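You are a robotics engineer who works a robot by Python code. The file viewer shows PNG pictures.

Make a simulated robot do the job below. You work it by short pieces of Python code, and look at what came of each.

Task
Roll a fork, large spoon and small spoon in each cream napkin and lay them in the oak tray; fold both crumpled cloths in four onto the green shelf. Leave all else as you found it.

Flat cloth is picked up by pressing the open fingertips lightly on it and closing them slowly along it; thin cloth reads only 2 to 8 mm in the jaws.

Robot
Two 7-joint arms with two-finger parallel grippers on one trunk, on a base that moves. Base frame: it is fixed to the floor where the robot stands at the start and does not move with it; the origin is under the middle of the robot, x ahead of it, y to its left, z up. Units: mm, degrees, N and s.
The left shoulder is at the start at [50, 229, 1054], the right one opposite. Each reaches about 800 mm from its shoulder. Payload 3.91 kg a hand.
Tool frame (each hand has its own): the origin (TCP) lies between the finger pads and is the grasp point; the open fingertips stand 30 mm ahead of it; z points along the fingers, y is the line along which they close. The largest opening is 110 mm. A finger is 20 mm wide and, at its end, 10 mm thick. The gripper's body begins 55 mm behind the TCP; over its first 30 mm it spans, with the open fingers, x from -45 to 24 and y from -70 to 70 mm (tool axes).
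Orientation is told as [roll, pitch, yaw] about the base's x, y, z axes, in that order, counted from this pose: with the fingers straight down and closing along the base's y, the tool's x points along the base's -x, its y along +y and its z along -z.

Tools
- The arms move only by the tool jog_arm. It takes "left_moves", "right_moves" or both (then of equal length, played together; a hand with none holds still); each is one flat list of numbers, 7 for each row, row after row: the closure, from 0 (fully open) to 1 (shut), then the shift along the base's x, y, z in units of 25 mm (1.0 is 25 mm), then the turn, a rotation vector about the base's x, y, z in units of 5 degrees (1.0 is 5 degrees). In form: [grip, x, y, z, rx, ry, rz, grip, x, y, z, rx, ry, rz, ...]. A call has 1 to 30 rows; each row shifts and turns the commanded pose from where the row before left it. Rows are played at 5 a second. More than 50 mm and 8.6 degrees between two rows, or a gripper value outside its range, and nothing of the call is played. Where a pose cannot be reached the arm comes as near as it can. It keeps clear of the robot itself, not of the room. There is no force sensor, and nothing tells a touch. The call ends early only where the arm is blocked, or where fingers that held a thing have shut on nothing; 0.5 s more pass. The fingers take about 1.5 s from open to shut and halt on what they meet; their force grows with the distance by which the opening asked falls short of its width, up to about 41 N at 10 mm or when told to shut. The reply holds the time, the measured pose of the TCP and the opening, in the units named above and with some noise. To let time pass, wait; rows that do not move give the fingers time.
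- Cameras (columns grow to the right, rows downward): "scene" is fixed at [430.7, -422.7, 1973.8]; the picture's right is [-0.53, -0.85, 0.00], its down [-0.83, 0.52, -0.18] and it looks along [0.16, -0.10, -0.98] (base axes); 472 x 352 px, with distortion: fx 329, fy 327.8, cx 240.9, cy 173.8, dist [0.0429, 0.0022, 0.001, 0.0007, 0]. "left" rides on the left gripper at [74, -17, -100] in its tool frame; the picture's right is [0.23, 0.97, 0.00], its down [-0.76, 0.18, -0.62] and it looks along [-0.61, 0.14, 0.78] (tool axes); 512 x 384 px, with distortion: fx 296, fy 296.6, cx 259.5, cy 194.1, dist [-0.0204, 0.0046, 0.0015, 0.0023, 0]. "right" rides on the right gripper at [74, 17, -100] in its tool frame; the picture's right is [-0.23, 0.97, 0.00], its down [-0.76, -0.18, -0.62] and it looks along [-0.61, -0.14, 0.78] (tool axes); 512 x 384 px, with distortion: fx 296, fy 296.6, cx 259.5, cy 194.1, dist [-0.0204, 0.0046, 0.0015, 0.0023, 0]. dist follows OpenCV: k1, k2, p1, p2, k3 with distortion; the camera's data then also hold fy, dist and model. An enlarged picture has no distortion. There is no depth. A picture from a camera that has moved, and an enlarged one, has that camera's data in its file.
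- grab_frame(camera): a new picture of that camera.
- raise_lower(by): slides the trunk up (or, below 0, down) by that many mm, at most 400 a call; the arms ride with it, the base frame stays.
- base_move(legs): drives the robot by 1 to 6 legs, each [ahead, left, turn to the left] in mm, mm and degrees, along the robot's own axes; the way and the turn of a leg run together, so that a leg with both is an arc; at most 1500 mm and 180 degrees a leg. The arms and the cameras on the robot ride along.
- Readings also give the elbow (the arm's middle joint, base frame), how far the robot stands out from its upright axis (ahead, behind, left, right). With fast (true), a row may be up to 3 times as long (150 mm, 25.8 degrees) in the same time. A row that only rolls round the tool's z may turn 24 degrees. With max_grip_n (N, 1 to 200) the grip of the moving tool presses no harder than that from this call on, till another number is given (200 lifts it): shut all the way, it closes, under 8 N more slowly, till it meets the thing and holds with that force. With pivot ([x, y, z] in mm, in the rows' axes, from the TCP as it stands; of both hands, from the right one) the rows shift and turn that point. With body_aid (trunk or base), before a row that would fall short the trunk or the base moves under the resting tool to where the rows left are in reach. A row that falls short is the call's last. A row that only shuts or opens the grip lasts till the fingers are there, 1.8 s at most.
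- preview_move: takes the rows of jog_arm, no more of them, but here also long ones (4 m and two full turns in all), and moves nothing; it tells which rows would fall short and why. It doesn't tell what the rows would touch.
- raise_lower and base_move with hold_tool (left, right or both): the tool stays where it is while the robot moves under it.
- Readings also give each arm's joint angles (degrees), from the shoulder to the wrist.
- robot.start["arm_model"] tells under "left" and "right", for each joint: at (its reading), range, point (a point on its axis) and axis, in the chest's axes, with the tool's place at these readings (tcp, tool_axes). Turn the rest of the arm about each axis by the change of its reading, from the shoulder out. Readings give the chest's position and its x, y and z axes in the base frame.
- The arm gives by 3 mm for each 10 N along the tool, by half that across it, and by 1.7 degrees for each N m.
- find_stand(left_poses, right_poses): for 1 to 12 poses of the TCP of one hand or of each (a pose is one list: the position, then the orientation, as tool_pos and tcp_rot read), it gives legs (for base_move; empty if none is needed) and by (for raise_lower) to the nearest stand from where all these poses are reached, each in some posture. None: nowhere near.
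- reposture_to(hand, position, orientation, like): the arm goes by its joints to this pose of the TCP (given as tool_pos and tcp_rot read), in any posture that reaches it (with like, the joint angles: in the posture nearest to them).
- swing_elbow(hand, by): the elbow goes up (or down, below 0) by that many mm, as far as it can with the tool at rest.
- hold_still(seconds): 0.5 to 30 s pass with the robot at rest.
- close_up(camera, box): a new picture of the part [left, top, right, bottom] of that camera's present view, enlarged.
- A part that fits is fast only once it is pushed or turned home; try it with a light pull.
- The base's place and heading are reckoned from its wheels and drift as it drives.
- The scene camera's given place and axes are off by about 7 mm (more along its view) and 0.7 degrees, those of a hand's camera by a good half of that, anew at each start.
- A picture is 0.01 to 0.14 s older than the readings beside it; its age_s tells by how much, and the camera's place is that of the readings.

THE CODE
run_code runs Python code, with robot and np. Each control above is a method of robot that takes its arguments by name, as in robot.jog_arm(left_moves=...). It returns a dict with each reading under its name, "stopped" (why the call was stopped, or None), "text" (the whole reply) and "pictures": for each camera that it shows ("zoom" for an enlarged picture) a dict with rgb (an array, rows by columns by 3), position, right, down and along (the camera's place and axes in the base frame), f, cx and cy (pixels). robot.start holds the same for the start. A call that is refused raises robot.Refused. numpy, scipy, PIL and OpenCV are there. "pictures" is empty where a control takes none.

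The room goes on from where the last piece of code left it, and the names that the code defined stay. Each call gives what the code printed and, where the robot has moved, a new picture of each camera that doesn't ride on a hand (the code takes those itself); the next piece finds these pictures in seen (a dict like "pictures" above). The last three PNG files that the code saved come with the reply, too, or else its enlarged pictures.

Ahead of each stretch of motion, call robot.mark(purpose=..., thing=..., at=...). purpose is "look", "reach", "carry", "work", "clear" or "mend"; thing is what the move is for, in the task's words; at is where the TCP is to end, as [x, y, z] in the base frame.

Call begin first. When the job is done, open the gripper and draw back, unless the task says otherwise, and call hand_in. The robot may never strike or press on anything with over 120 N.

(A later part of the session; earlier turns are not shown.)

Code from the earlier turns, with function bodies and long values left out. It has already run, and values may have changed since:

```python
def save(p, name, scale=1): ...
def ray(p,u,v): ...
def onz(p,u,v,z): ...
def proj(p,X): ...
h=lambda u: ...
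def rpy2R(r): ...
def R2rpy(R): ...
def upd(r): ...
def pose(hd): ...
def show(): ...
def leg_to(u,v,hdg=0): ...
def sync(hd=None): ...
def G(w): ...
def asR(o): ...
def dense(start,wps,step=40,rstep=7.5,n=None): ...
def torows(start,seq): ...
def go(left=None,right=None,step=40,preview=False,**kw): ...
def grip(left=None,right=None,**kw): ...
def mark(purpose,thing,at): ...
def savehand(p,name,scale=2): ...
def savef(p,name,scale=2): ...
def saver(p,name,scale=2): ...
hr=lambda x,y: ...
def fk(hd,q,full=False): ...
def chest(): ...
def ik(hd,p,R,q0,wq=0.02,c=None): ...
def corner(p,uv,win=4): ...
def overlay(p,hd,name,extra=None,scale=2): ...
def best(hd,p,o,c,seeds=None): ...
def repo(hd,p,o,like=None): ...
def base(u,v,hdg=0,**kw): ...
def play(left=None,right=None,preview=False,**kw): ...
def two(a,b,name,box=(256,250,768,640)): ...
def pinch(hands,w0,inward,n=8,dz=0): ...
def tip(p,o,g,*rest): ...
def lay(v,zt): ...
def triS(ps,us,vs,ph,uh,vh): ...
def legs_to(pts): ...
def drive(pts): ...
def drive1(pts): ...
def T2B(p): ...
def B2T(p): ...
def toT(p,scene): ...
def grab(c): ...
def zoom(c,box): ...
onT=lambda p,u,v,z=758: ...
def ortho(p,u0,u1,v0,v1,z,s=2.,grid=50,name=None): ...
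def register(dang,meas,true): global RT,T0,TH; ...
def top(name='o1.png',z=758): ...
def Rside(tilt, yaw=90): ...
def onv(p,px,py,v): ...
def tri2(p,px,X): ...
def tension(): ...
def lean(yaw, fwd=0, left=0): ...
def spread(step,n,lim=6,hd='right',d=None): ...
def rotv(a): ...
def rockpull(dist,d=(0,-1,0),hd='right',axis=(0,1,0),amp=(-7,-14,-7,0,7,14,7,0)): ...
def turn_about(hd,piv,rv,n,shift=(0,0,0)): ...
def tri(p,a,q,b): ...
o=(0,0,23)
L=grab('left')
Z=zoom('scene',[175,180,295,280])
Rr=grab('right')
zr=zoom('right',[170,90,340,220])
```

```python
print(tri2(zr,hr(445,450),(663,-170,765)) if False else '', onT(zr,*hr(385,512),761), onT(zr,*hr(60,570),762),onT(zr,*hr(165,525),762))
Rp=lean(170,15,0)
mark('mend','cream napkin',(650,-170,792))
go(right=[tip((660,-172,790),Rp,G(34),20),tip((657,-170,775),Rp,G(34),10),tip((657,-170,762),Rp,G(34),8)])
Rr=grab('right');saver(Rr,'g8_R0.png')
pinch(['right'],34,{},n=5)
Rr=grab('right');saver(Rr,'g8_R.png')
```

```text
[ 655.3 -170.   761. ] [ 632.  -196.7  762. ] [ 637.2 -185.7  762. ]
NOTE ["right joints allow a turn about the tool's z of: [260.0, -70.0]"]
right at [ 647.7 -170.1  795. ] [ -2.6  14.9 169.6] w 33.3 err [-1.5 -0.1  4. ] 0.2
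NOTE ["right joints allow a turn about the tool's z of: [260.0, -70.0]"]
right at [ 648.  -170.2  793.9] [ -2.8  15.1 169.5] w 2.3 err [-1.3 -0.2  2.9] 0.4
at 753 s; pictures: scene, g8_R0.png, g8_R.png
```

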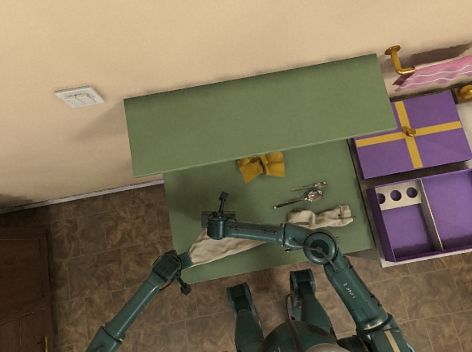

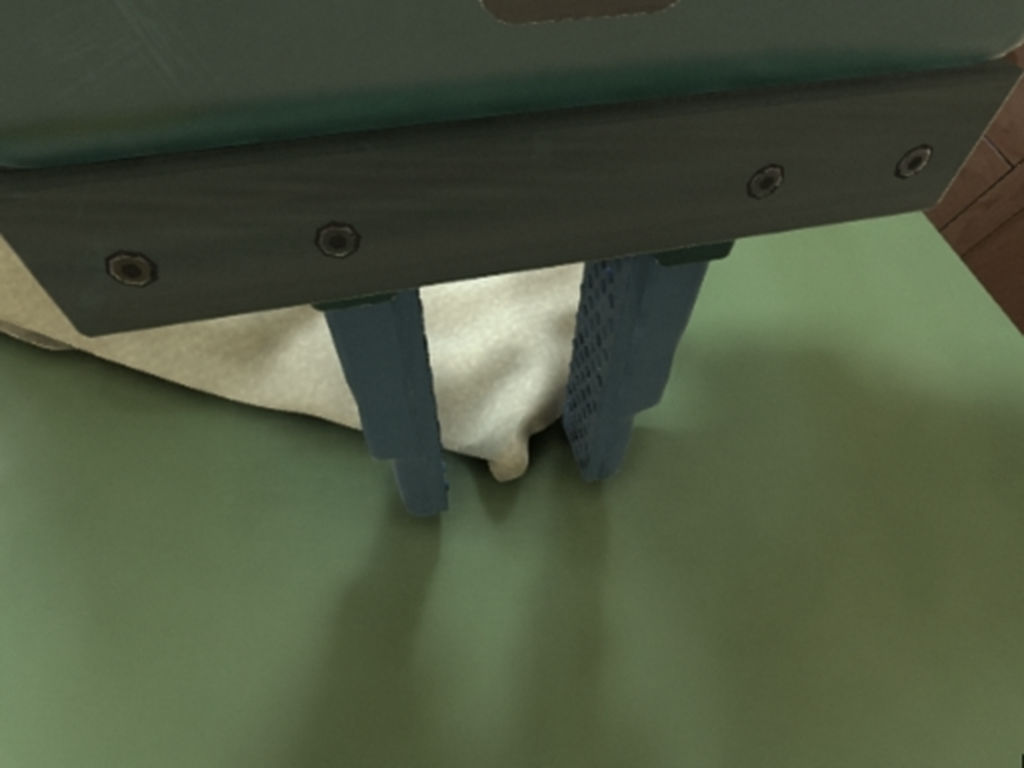

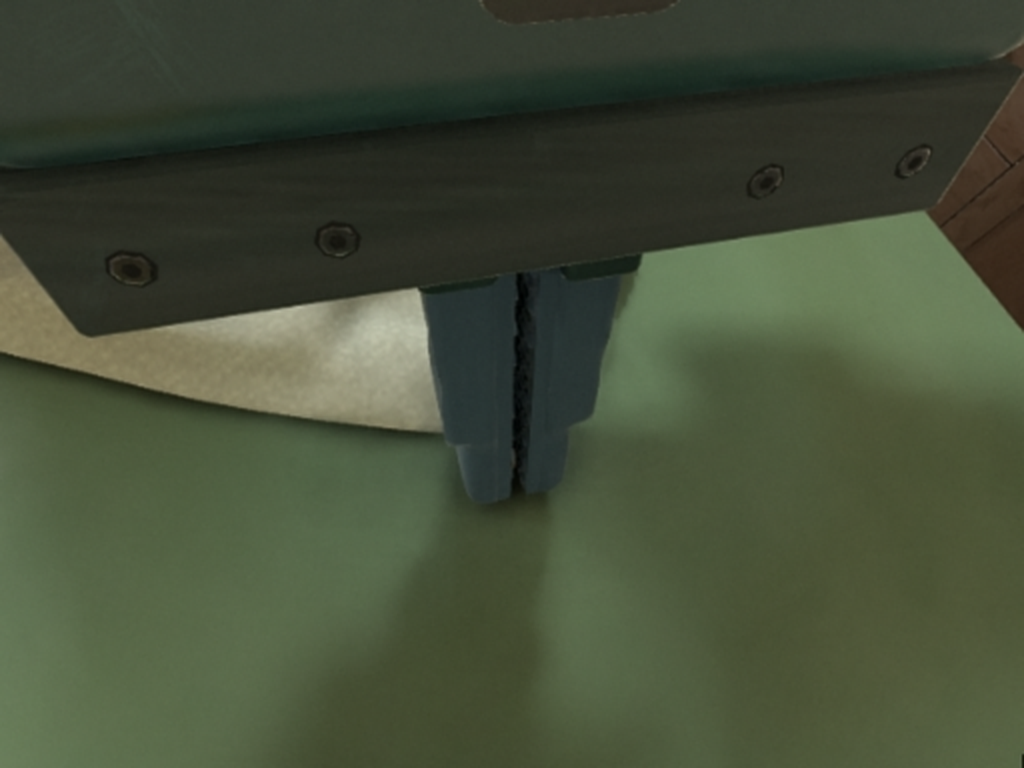

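```python
mark('mend','cream napkin',(500,-280,1080))
go(left=[((515,-25,870),(0,0,10),1.0,25),((510,-45,980),(0,0,5),1.0,30),((480,-47,1085),(0,0,0),1.0,30)],
   right=[((625,-205,870),lean(150,8),1.0,25),((550,-268,980),(0,0,120),1.0,30),((480,-277,1085),(0,0,100),1.0,30)],max_grip_n=40); print(tension())
spread(8,4,2)
Rr=grab('right');saver(Rr,'g9_R.png');L=grab('left');saver(L,'g9_L.png')
Z=zoom('scene',[160,205,310,310]);save(Z,'g9_Z.png',2)
```

```text
NOTE ["left joints allow a turn about the tool's z of: [40.0, -310.0]", "right joints allow a turn about the tool's z of: [210.0, -170.0]"]
left at [ 479.8  -46.  1087.6] [-0.3  0.2 -0. ] w 1.7 err [-0.2  1.   2.6] 0.4
right at [ 478.4 -277.4 1085.1] [ 0.1 -0.2 99.9] w 2.0 err [-1.6 -0.4  0.1] 0.2
-1.3867410026901936
sep 238.0 tension mm -0.5 w 1.7 2.0
sep 245.0 tension mm 1.0 w 1.7 2.0
sep 251.0 tension mm 3.0 w 1.7 2.0
at 761 s; pictures: scene, g9_R.png, g9_L.png, g9_Z.png
```

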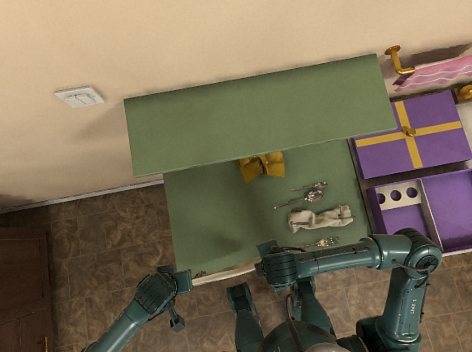

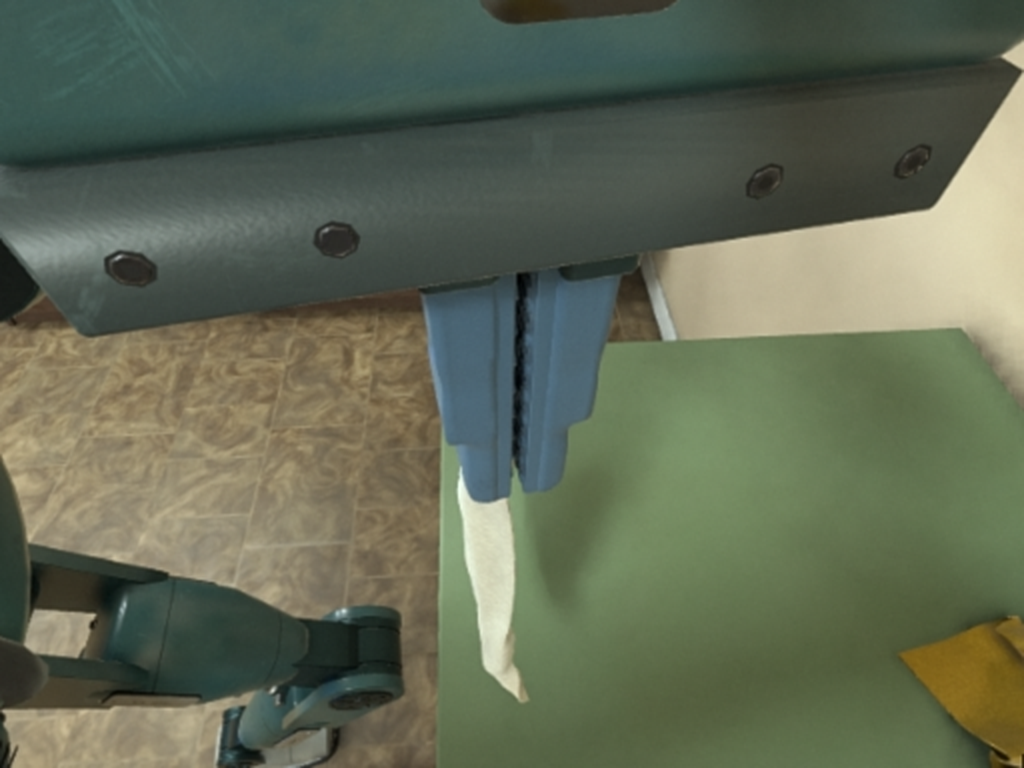

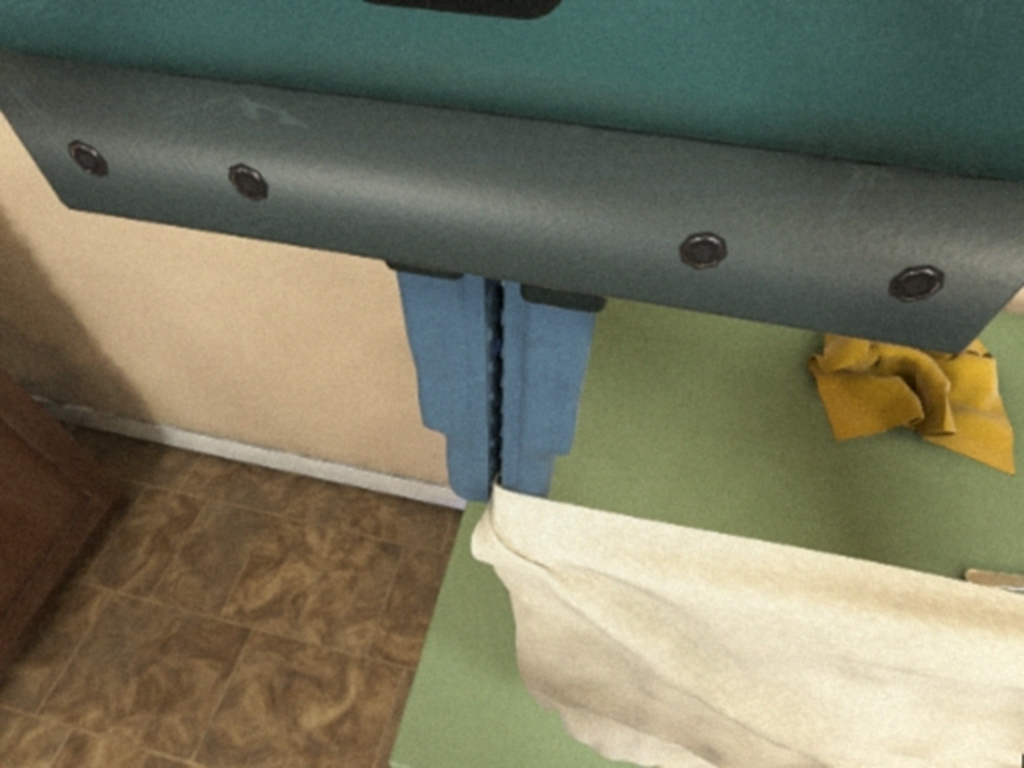

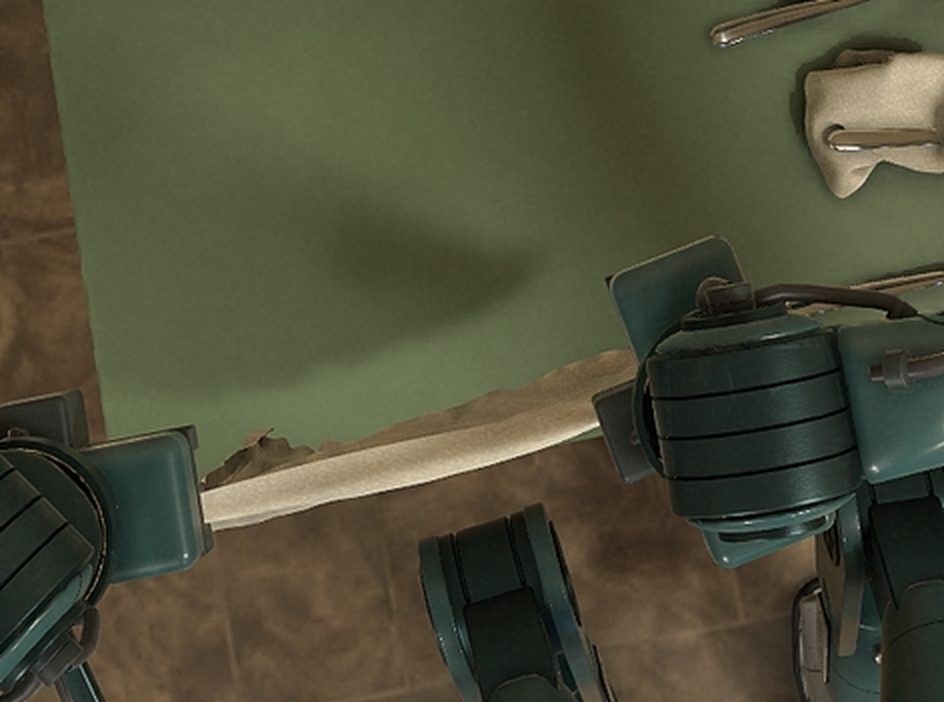

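```python
mark('mend','cream napkin',(715,-292,797))
path=[((425,1045),0,30),((430,1000),0,25),((520,930),5,30),((620,850),12,30),((695,790),18,22),((724,766),20,12)]
go(left=[tip((u,-44,z-2),lean(0,f),1.0,s) for (u,z),f,s in path],right=[tip((u+1,-291,z+2),lean(95,f),1.0,s) for (u,z),f,s in path])
Z=zoom('scene',[170,175,290,290]); ortho(Z,420,770,-330,10,760,2.5,grid=20,name='h1_top.png')
```

```text
NOTE ["left joints allow a turn about the tool's z of: [30.0, -310.0]", "right joints allow a turn about the tool's z of: [190.0, -150.0]"]
left at [713.6 -44.  793.8] [ -0.5 -19.8   0.1] w 1.7 err [-0.1 -0.   1.6] 0.5
right at [ 712.6 -290.1  796.4] [-19.6   1.6  95. ] w 2.0 err [-2.1  0.9  0.2] 0.5
at 765 s; pictures: scene, h1_top.png
```

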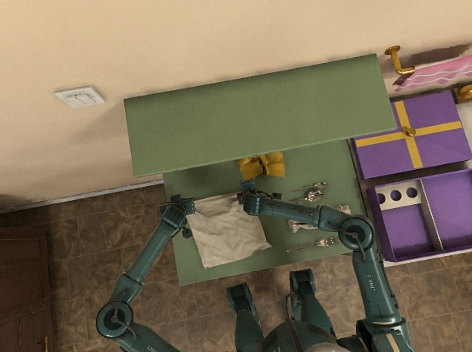

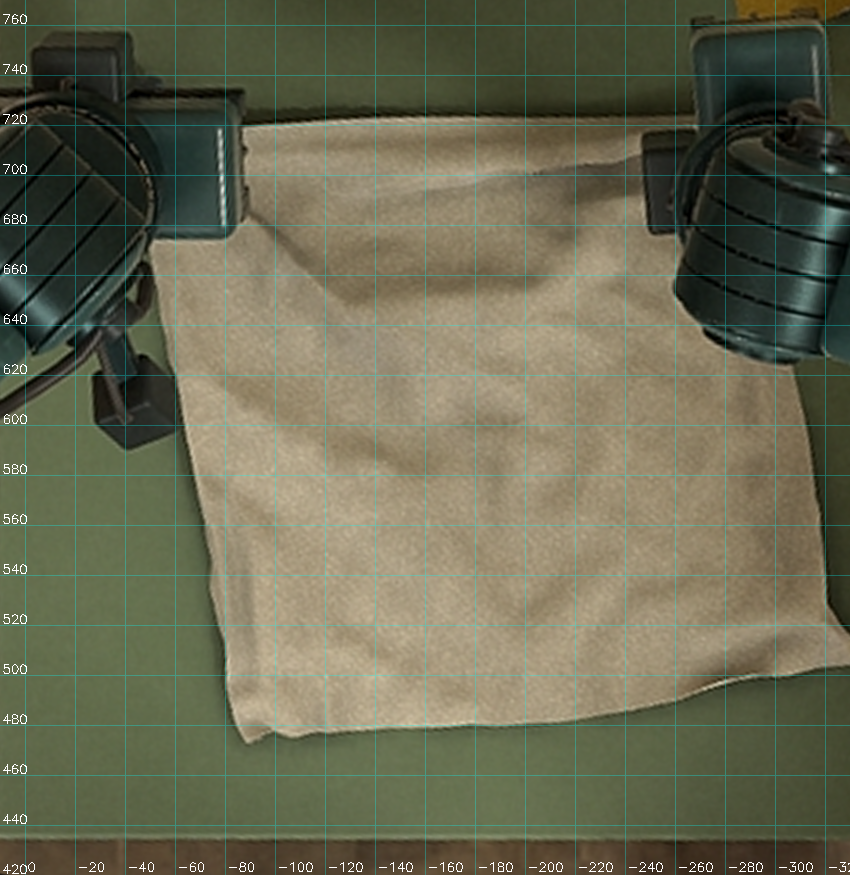

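```python
go(left=[tip((726,-76,765),lean(0,20),1.0,12)],right=[tip((720,-323,768),lean(95,20),1.0,12)])
mark('clear','cream napkin',(690,-340,870))
go(left=[tip((726,-76,765),lean(0,20),G(20),1),tip((732,-66,790),lean(0,20),G(24),15),tip((600,-10,880),lean(0,5),G(30),40)],
   right=[tip((720,-323,768),lean(95,20),G(20),1),tip((722,-335,793),lean(95,20),G(24),15),tip((650,-450,860),lean(92,0),G(26),40)])
Z=top('h2_top.png')
Rr=grab('right');saver(Rr,'h2_R.png')
```

```text
NOTE ["left joints allow a turn about the tool's z of: [40.0, -310.0]", "right joints allow a turn about the tool's z of: [190.0, -150.0]"]
left at [716.  -76.2 795.4] [ -0.1 -20.    0.1] w 1.7 err [ 0.2 -0.2  2.2] 0.1
right at [ 707.8 -323.1  796.3] [-19.8   1.6  95. ] w 2.0 err [-1.9 -0.1  0.1] 0.3
NOTE ["left joints allow a turn about the tool's z of: [30.0, -310.0]", "right joints allow a turn about the tool's z of: [220.0, -140.0]"]
left at [596.6  -9.6 912. ] [-0.  -5.3  0.1] w 31.0 err [-0.8  0.4  2.1] 0.3
right at [ 648.  -450.7  890.4] [-0.1 -0.2 92.1] w 24.4 err [-2.  -0.7  0.4] 0.2
at 768 s; pictures: scene, h2_top.png, h2_R.png
```

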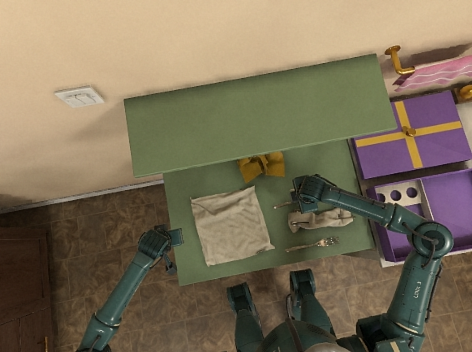

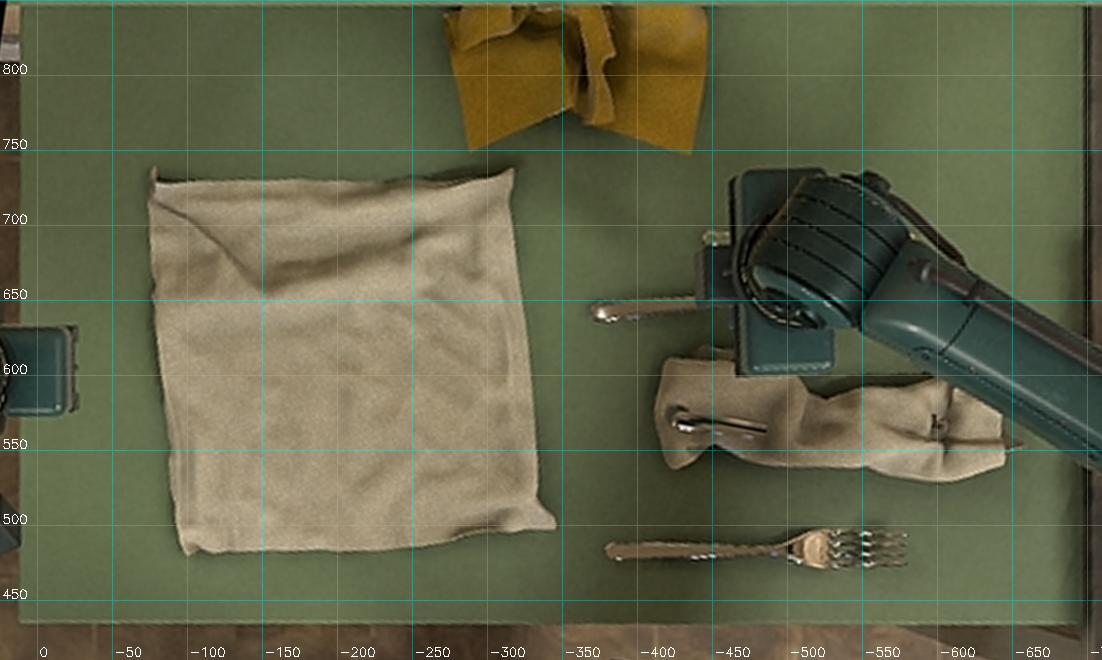

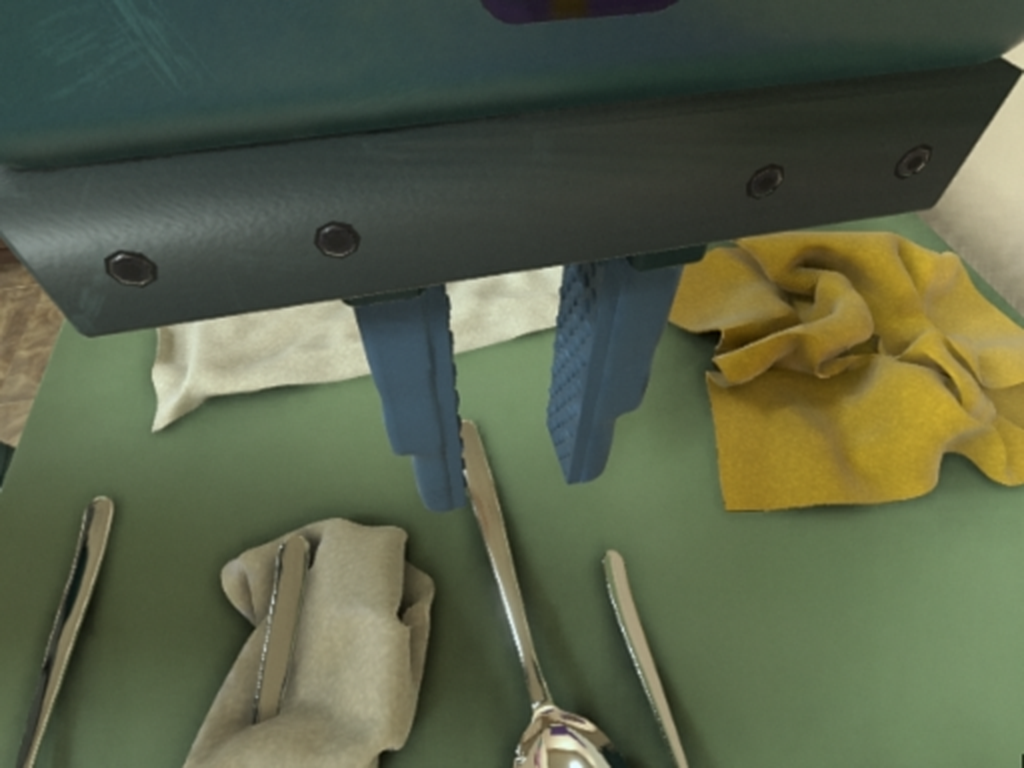

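```python
zr=zoom('right',[160,0,330,180]); saver(zr,'h3_z.png',2)
ortho(Rr,450,720,-560,-340,763,3.5,grid=20,name='h3_o.png')
Z=zoom('scene',[283,175,343,215]); save(Z,'h3_Z.png',2)
```

```text
at 768 s; pictures: h3_z.png, h3_o.png, h3_Z.png
```

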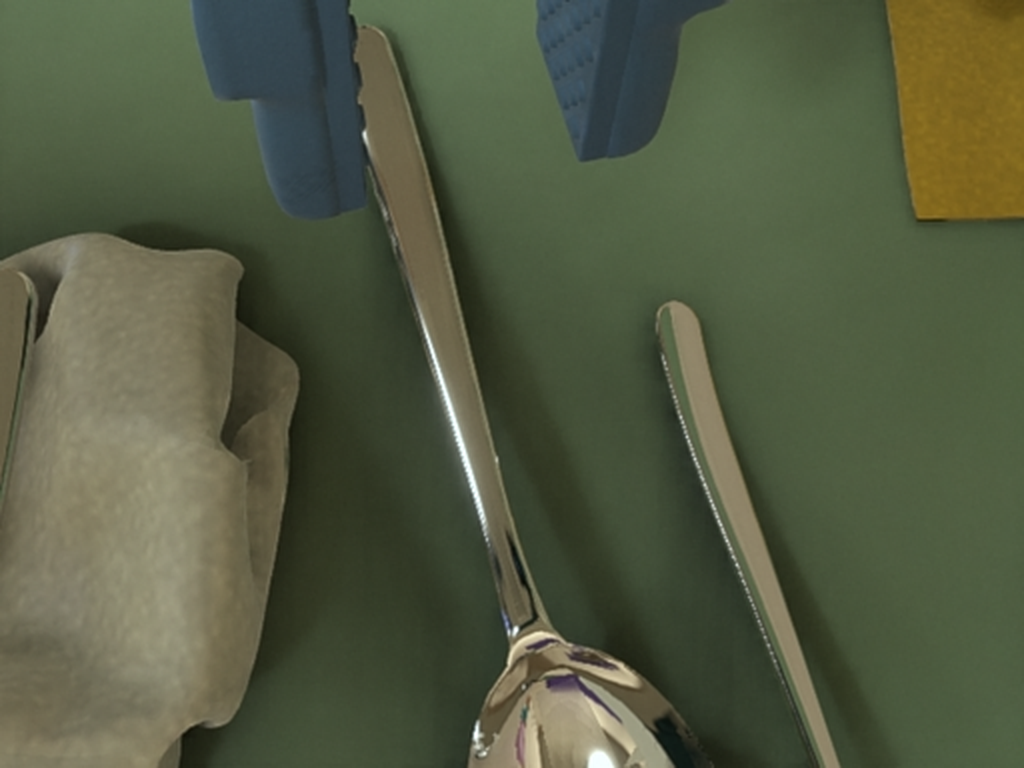

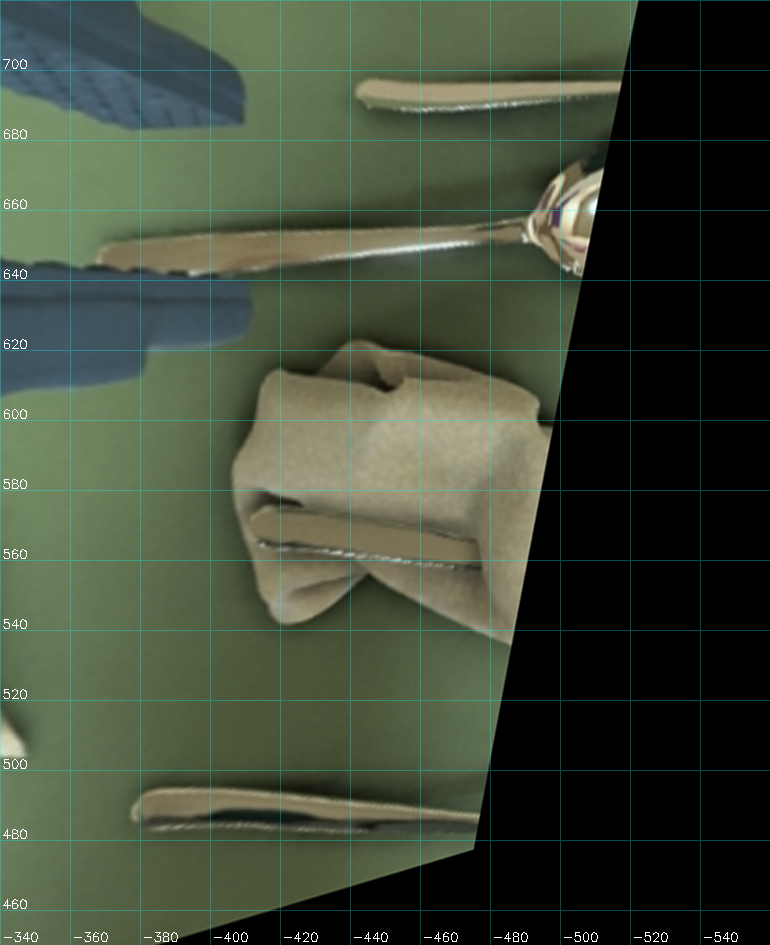

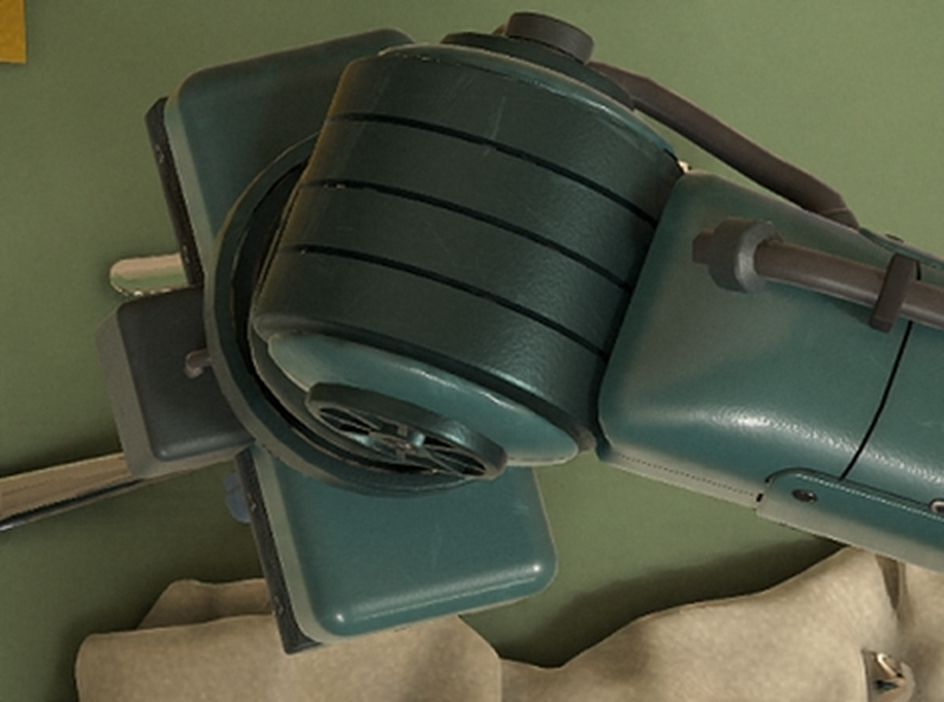

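```python
o=(0,0,89)
mark('reach','fork',(487,-455,792))
go(right=[((510,-455,860),o,G(24),35),((488.5,-455,820),o,G(24),20),((488.5,-455,792.5),o,G(24),10)])
grip(right=1.0,max_grip_n=14)
Rr=grab('right');saver(Rr,'h4_R0.png')
o2=(0,0,87)
mark('carry','fork',(582,-187,795))
go(right=[((490,-450,825),o,1.0,20),((540,-330,850),o2,1.0,35),((583,-190,825),o2,1.0,30),((583,-187,805),o2,1.0,12)])
Rr=grab('right');saver(Rr,'h4_R.png')
Z=zoom('scene',[190,205,290,270]); ortho(Z,500,660,-360,-60,765,3.3,grid=20,name='h4_top.png')
```

```text
NOTE ["right joints allow a turn about the tool's z of: [170.0, -170.0]"]
right at [ 486.8 -455.2  791.7] [ 0.3 -0.3 89.2] w 24.4 err [-1.7 -0.2 -0.8] 0.5
NOTE ["right joints allow a turn about the tool's z of: [170.0, -170.0]"]
right at [ 486.8 -455.2  791.7] [ 0.3 -0.3 89.2] w 7.6 err [-1.7 -0.2 -0.8] 0.5
NOTE ["right joints allow a turn about the tool's z of: [190.0, -160.0]"]
right at [ 580.7 -187.2  804.8] [-0.   0.1 87.2] w 7.6 err [-2.3 -0.2 -0.2] 0.2
at 775 s; pictures: scene, h4_R0.png, h4_R.png, h4_top.png
```

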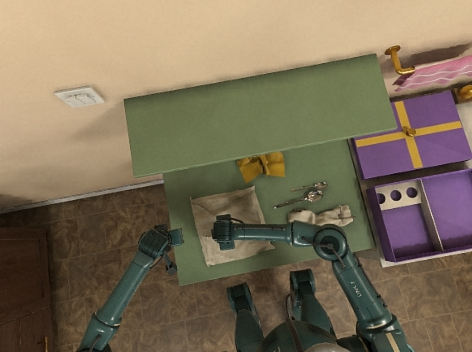

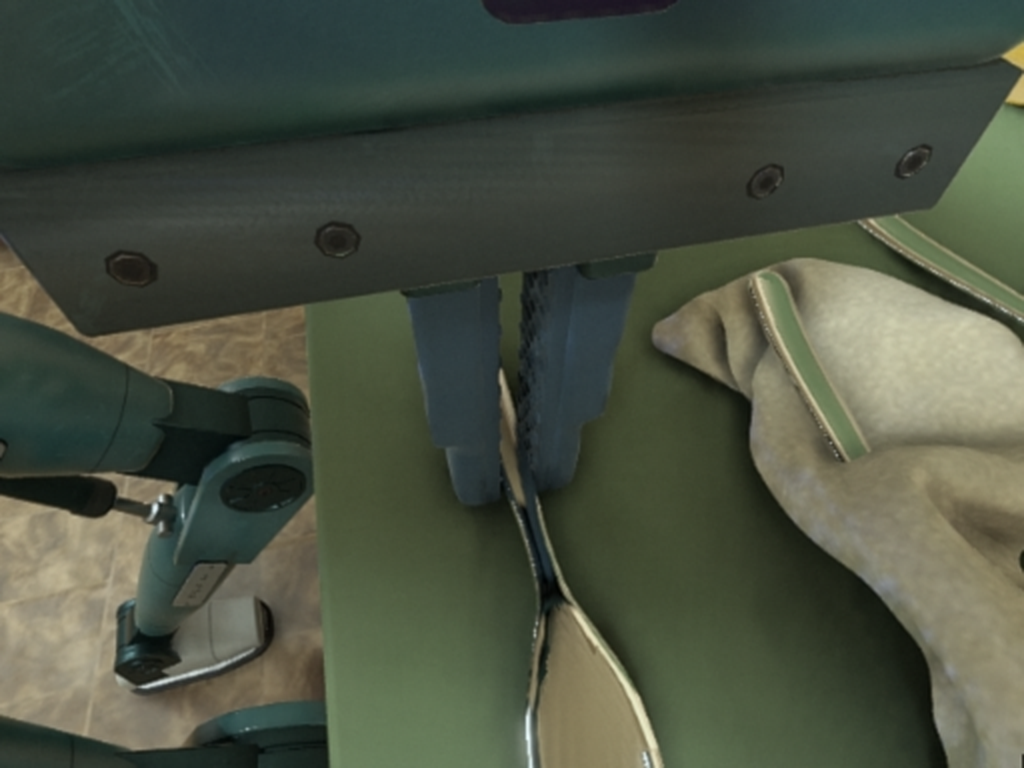

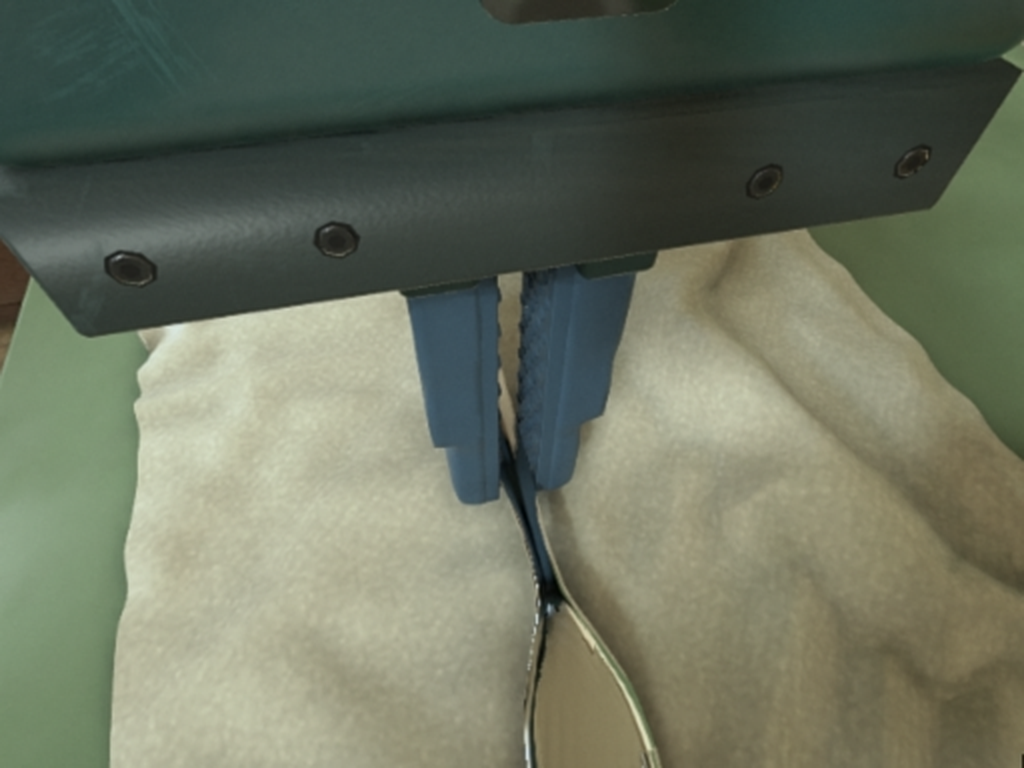

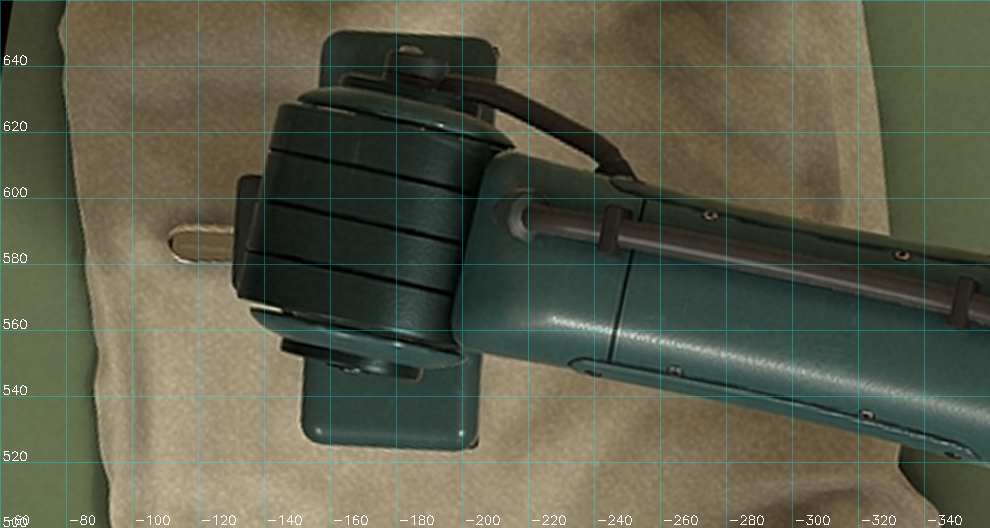

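```python
go(right=[((583,-183,794.5),o2,1.0,6)])
mark('reach','small spoon',(695,-507,792))
o=(0,0,91)
go(right=[((583,-183,794.5),o2,G(19),0.5),((585,-190,830),o2,G(20),20),((660,-400,860),o,G(20),40),((695.5,-507,825),o,G(20),30),((695.5,-507,792.3),o,G(20),10)])
Rr=grab('right');saver(Rr,'h5_R0.png')
Z=zoom('scene',[190,205,290,270]); ortho(Z,500,660,-360,-60,765,3.3,grid=20,name='h5_top.png')
grip(right=1.0,max_grip_n=12)
Rr=grab('right');saver(Rr,'h5_R.png')
```

```text
NOTE ["right joints allow a turn about the tool's z of: [190.0, -160.0]"]
right at [ 581.6 -183.8  794.4] [ 0.   0.  87.2] w 7.6 err [-1.4 -0.8 -0.1] 0.2
NOTE ["right joints allow a turn about the tool's z of: [220.0, -120.0]"]
right at [ 693.9 -507.2  792.2] [ 0.2  0.  91. ] w 19.8 err [-1.6 -0.2 -0.1] 0.2
NOTE ["right joints allow a turn about the tool's z of: [220.0, -120.0]"]
right at [ 694.  -507.1  792.2] [ 0.1  0.  91. ] w 5.3 err [-1.5 -0.1 -0.1] 0.1
at 781 s; pictures: scene, h5_R0.png, h5_top.png, h5_R.png
```

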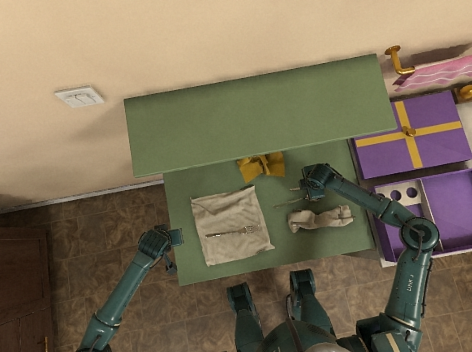

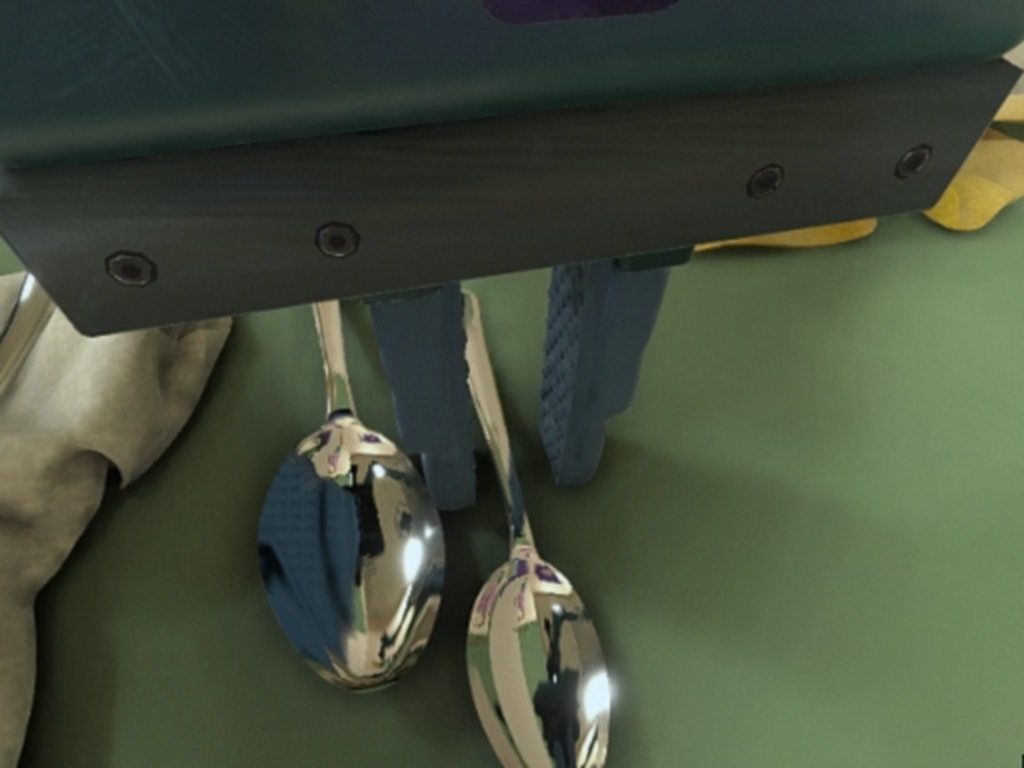

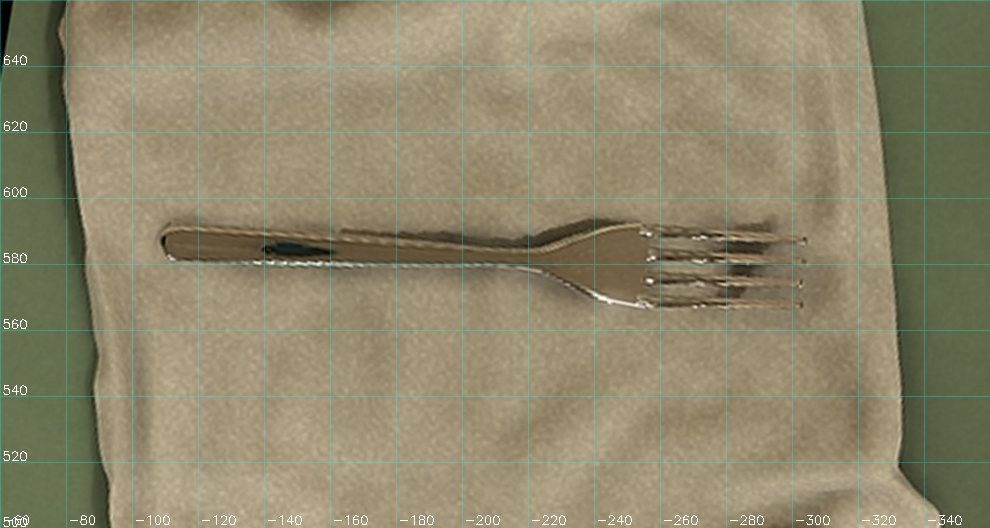

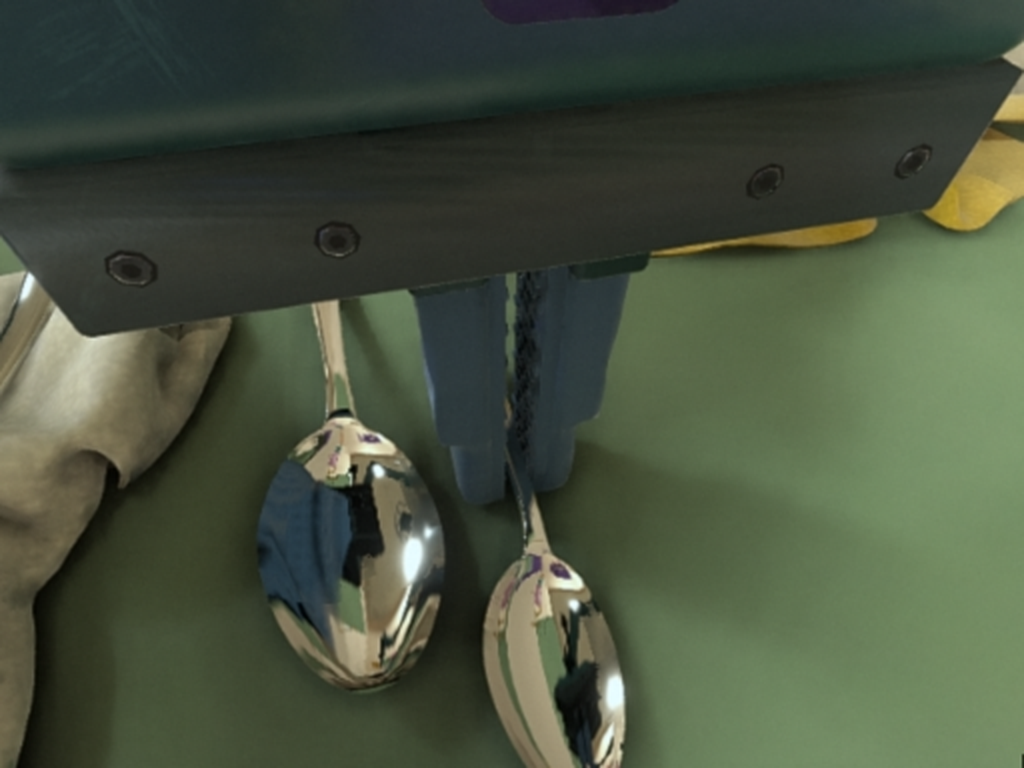

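```python
o=(0,0,91)
mark('carry','small spoon',(563,-176,795))
go(right=[((695,-503,830),o,1.0,20),((630,-340,850),o,1.0,35),((564,-180,825),o,1.0,30),((563.5,-176,795),o,1.0,10)])
Rr=grab('right');saver(Rr,'h6_R0.png')
o3=(0,0,94.5)
mark('reach','large spoon',(653,-452,792))
go(right=[((562.5,-176,795),o,G(13),0.5),((563,-180,830),o,G(14),20),((630,-380,855),o3,G(22),40),((653,-452,825),o3,G(24),30),((653,-452,792.3),o3,G(24),10)])
Z=zoom('scene',[190,205,290,270]); ortho(Z,500,660,-360,-60,765,3.3,grid=20,name='h6_top.png')
grip(right=1.0,max_grip_n=14)
Rr=grab('right');saver(Rr,'h6_R.png')
```

```text
NOTE ["right joints allow a turn about the tool's z of: [190.0, -160.0]"]
right at [ 561.9 -176.6  795.1] [ 0.1 -0.1 91. ] w 5.6 err [-1.6 -0.6  0.1] 0.1
NOTE ["right joints allow a turn about the tool's z of: [220.0, -130.0]"]
right at [ 651.1 -452.   792.3] [ 0.   0.2 94.7] w 24.1 err [-1.9  0.   0. ] 0.3
NOTE ["right joints allow a turn about the tool's z of: [220.0, -130.0]"]
right at [ 651.1 -452.   792.3] [ 0.   0.2 94.7] w 7.3 err [-1.9  0.   0. ] 0.3
at 790 s; pictures: scene, h6_R0.png, h6_top.png, h6_R.png
```

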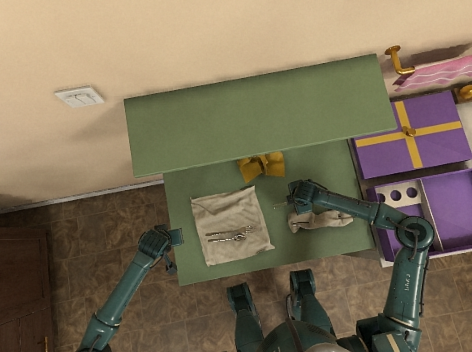

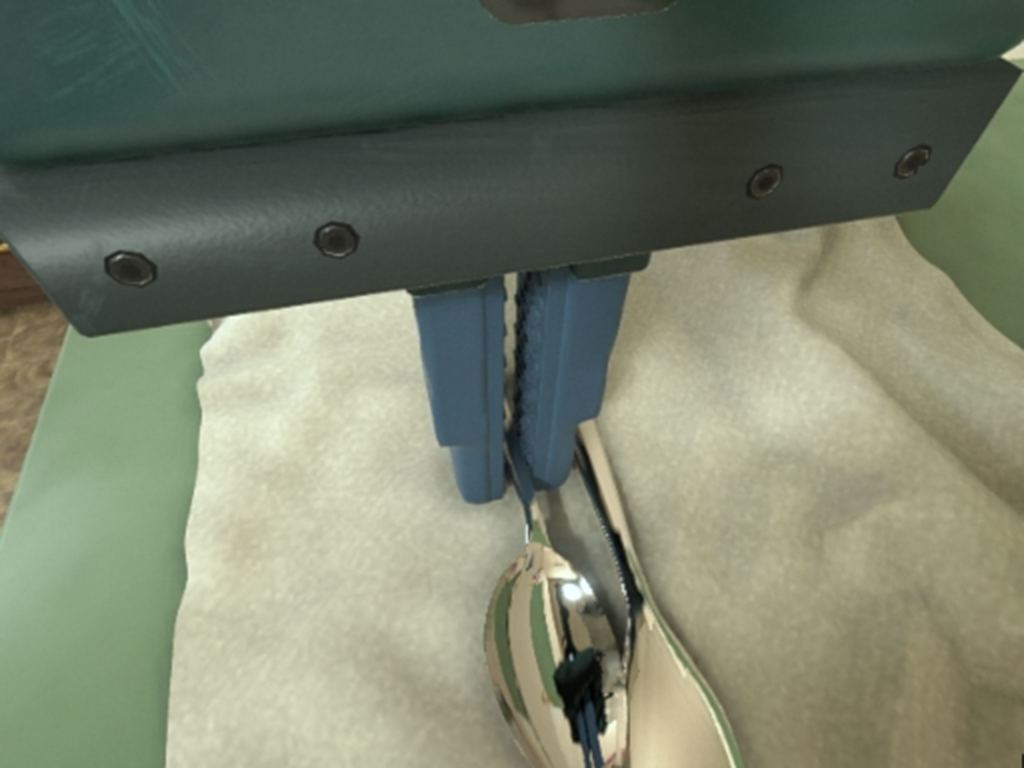

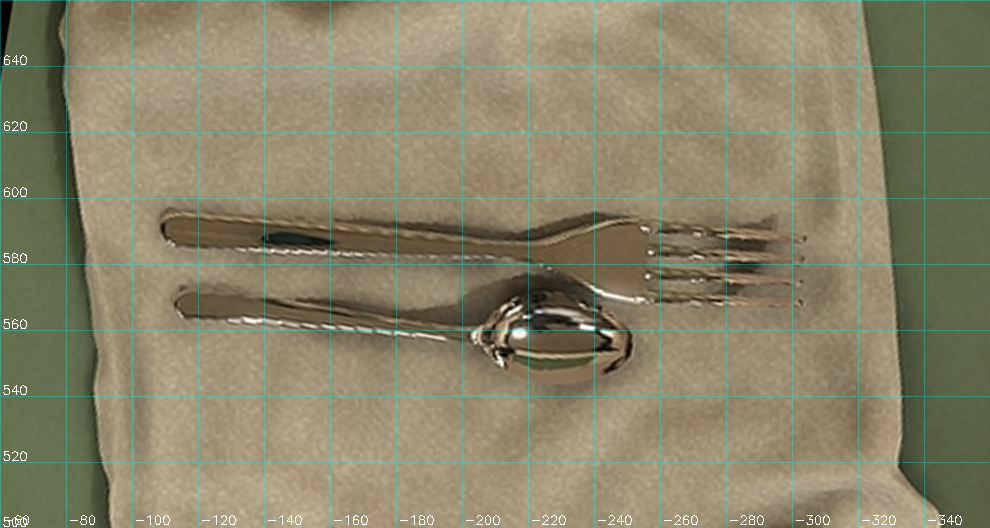

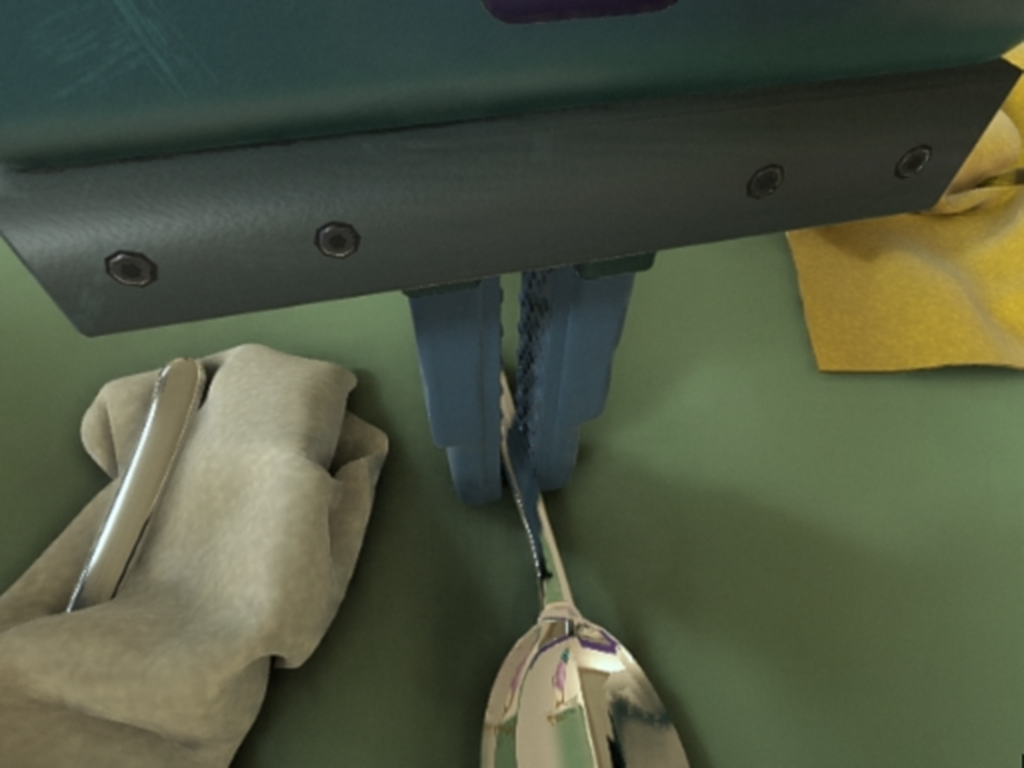

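```python
o4=(0,0,89.5)
mark('carry','large spoon',(579,-195,804))
go(right=[((653,-448,835),o3,1.0,20),((615,-320,860),o4,1.0,35),((580,-198,835),o4,1.0,30),((580,-194.5,804.5),o4,1.0,8)])
Rr=grab('right');saver(Rr,'h7_R0.png')
mark('reach','cream napkin',(505,-335,850))
go(right=[((580,-194.5,804.5),o4,G(16),0.5),((578,-198,840),o4,G(18),20),((530,-300,870),(0,0,40),G(30),35),((500,-335,850),(0,0,0),G(30),30)],
   left=[((596,-10,912),(0,-5,0),G(30),0.2),((485,-95,850),(0,0,0),G(30),30)])
Z=zoom('scene',[175,190,290,285]); ortho(Z,460,750,-370,-50,765,3,grid=20,name='h7_top.png')
Rr=grab('right');L=grab('left');two(L,Rr,'h7_two.png')
```

```text
NOTE ["right joints allow a turn about the tool's z of: [190.0, -160.0]"]
right at [ 578.5 -194.9  804.4] [ 0.   0.  89.7] w 7.3 err [-1.5 -0.4 -0.1] 0.2
NOTE ["left joints allow a turn about the tool's z of: [50.0, -290.0]", "right joints allow a turn about the tool's z of: [120.0, -260.0]"]
left at [484.3 -94.7 851.5] [-0.1 -0.3  0.1] w 31.0 err [-0.7  0.3  1.5] 0.3
right at [ 498.2 -335.9  850.2] [ 0.1 -0.1 -0. ] w 28.7 err [-1.8 -0.9  0.2] 0.1
at 797 s; pictures: scene, h7_R0.png, h7_top.png, h7_two.png
```

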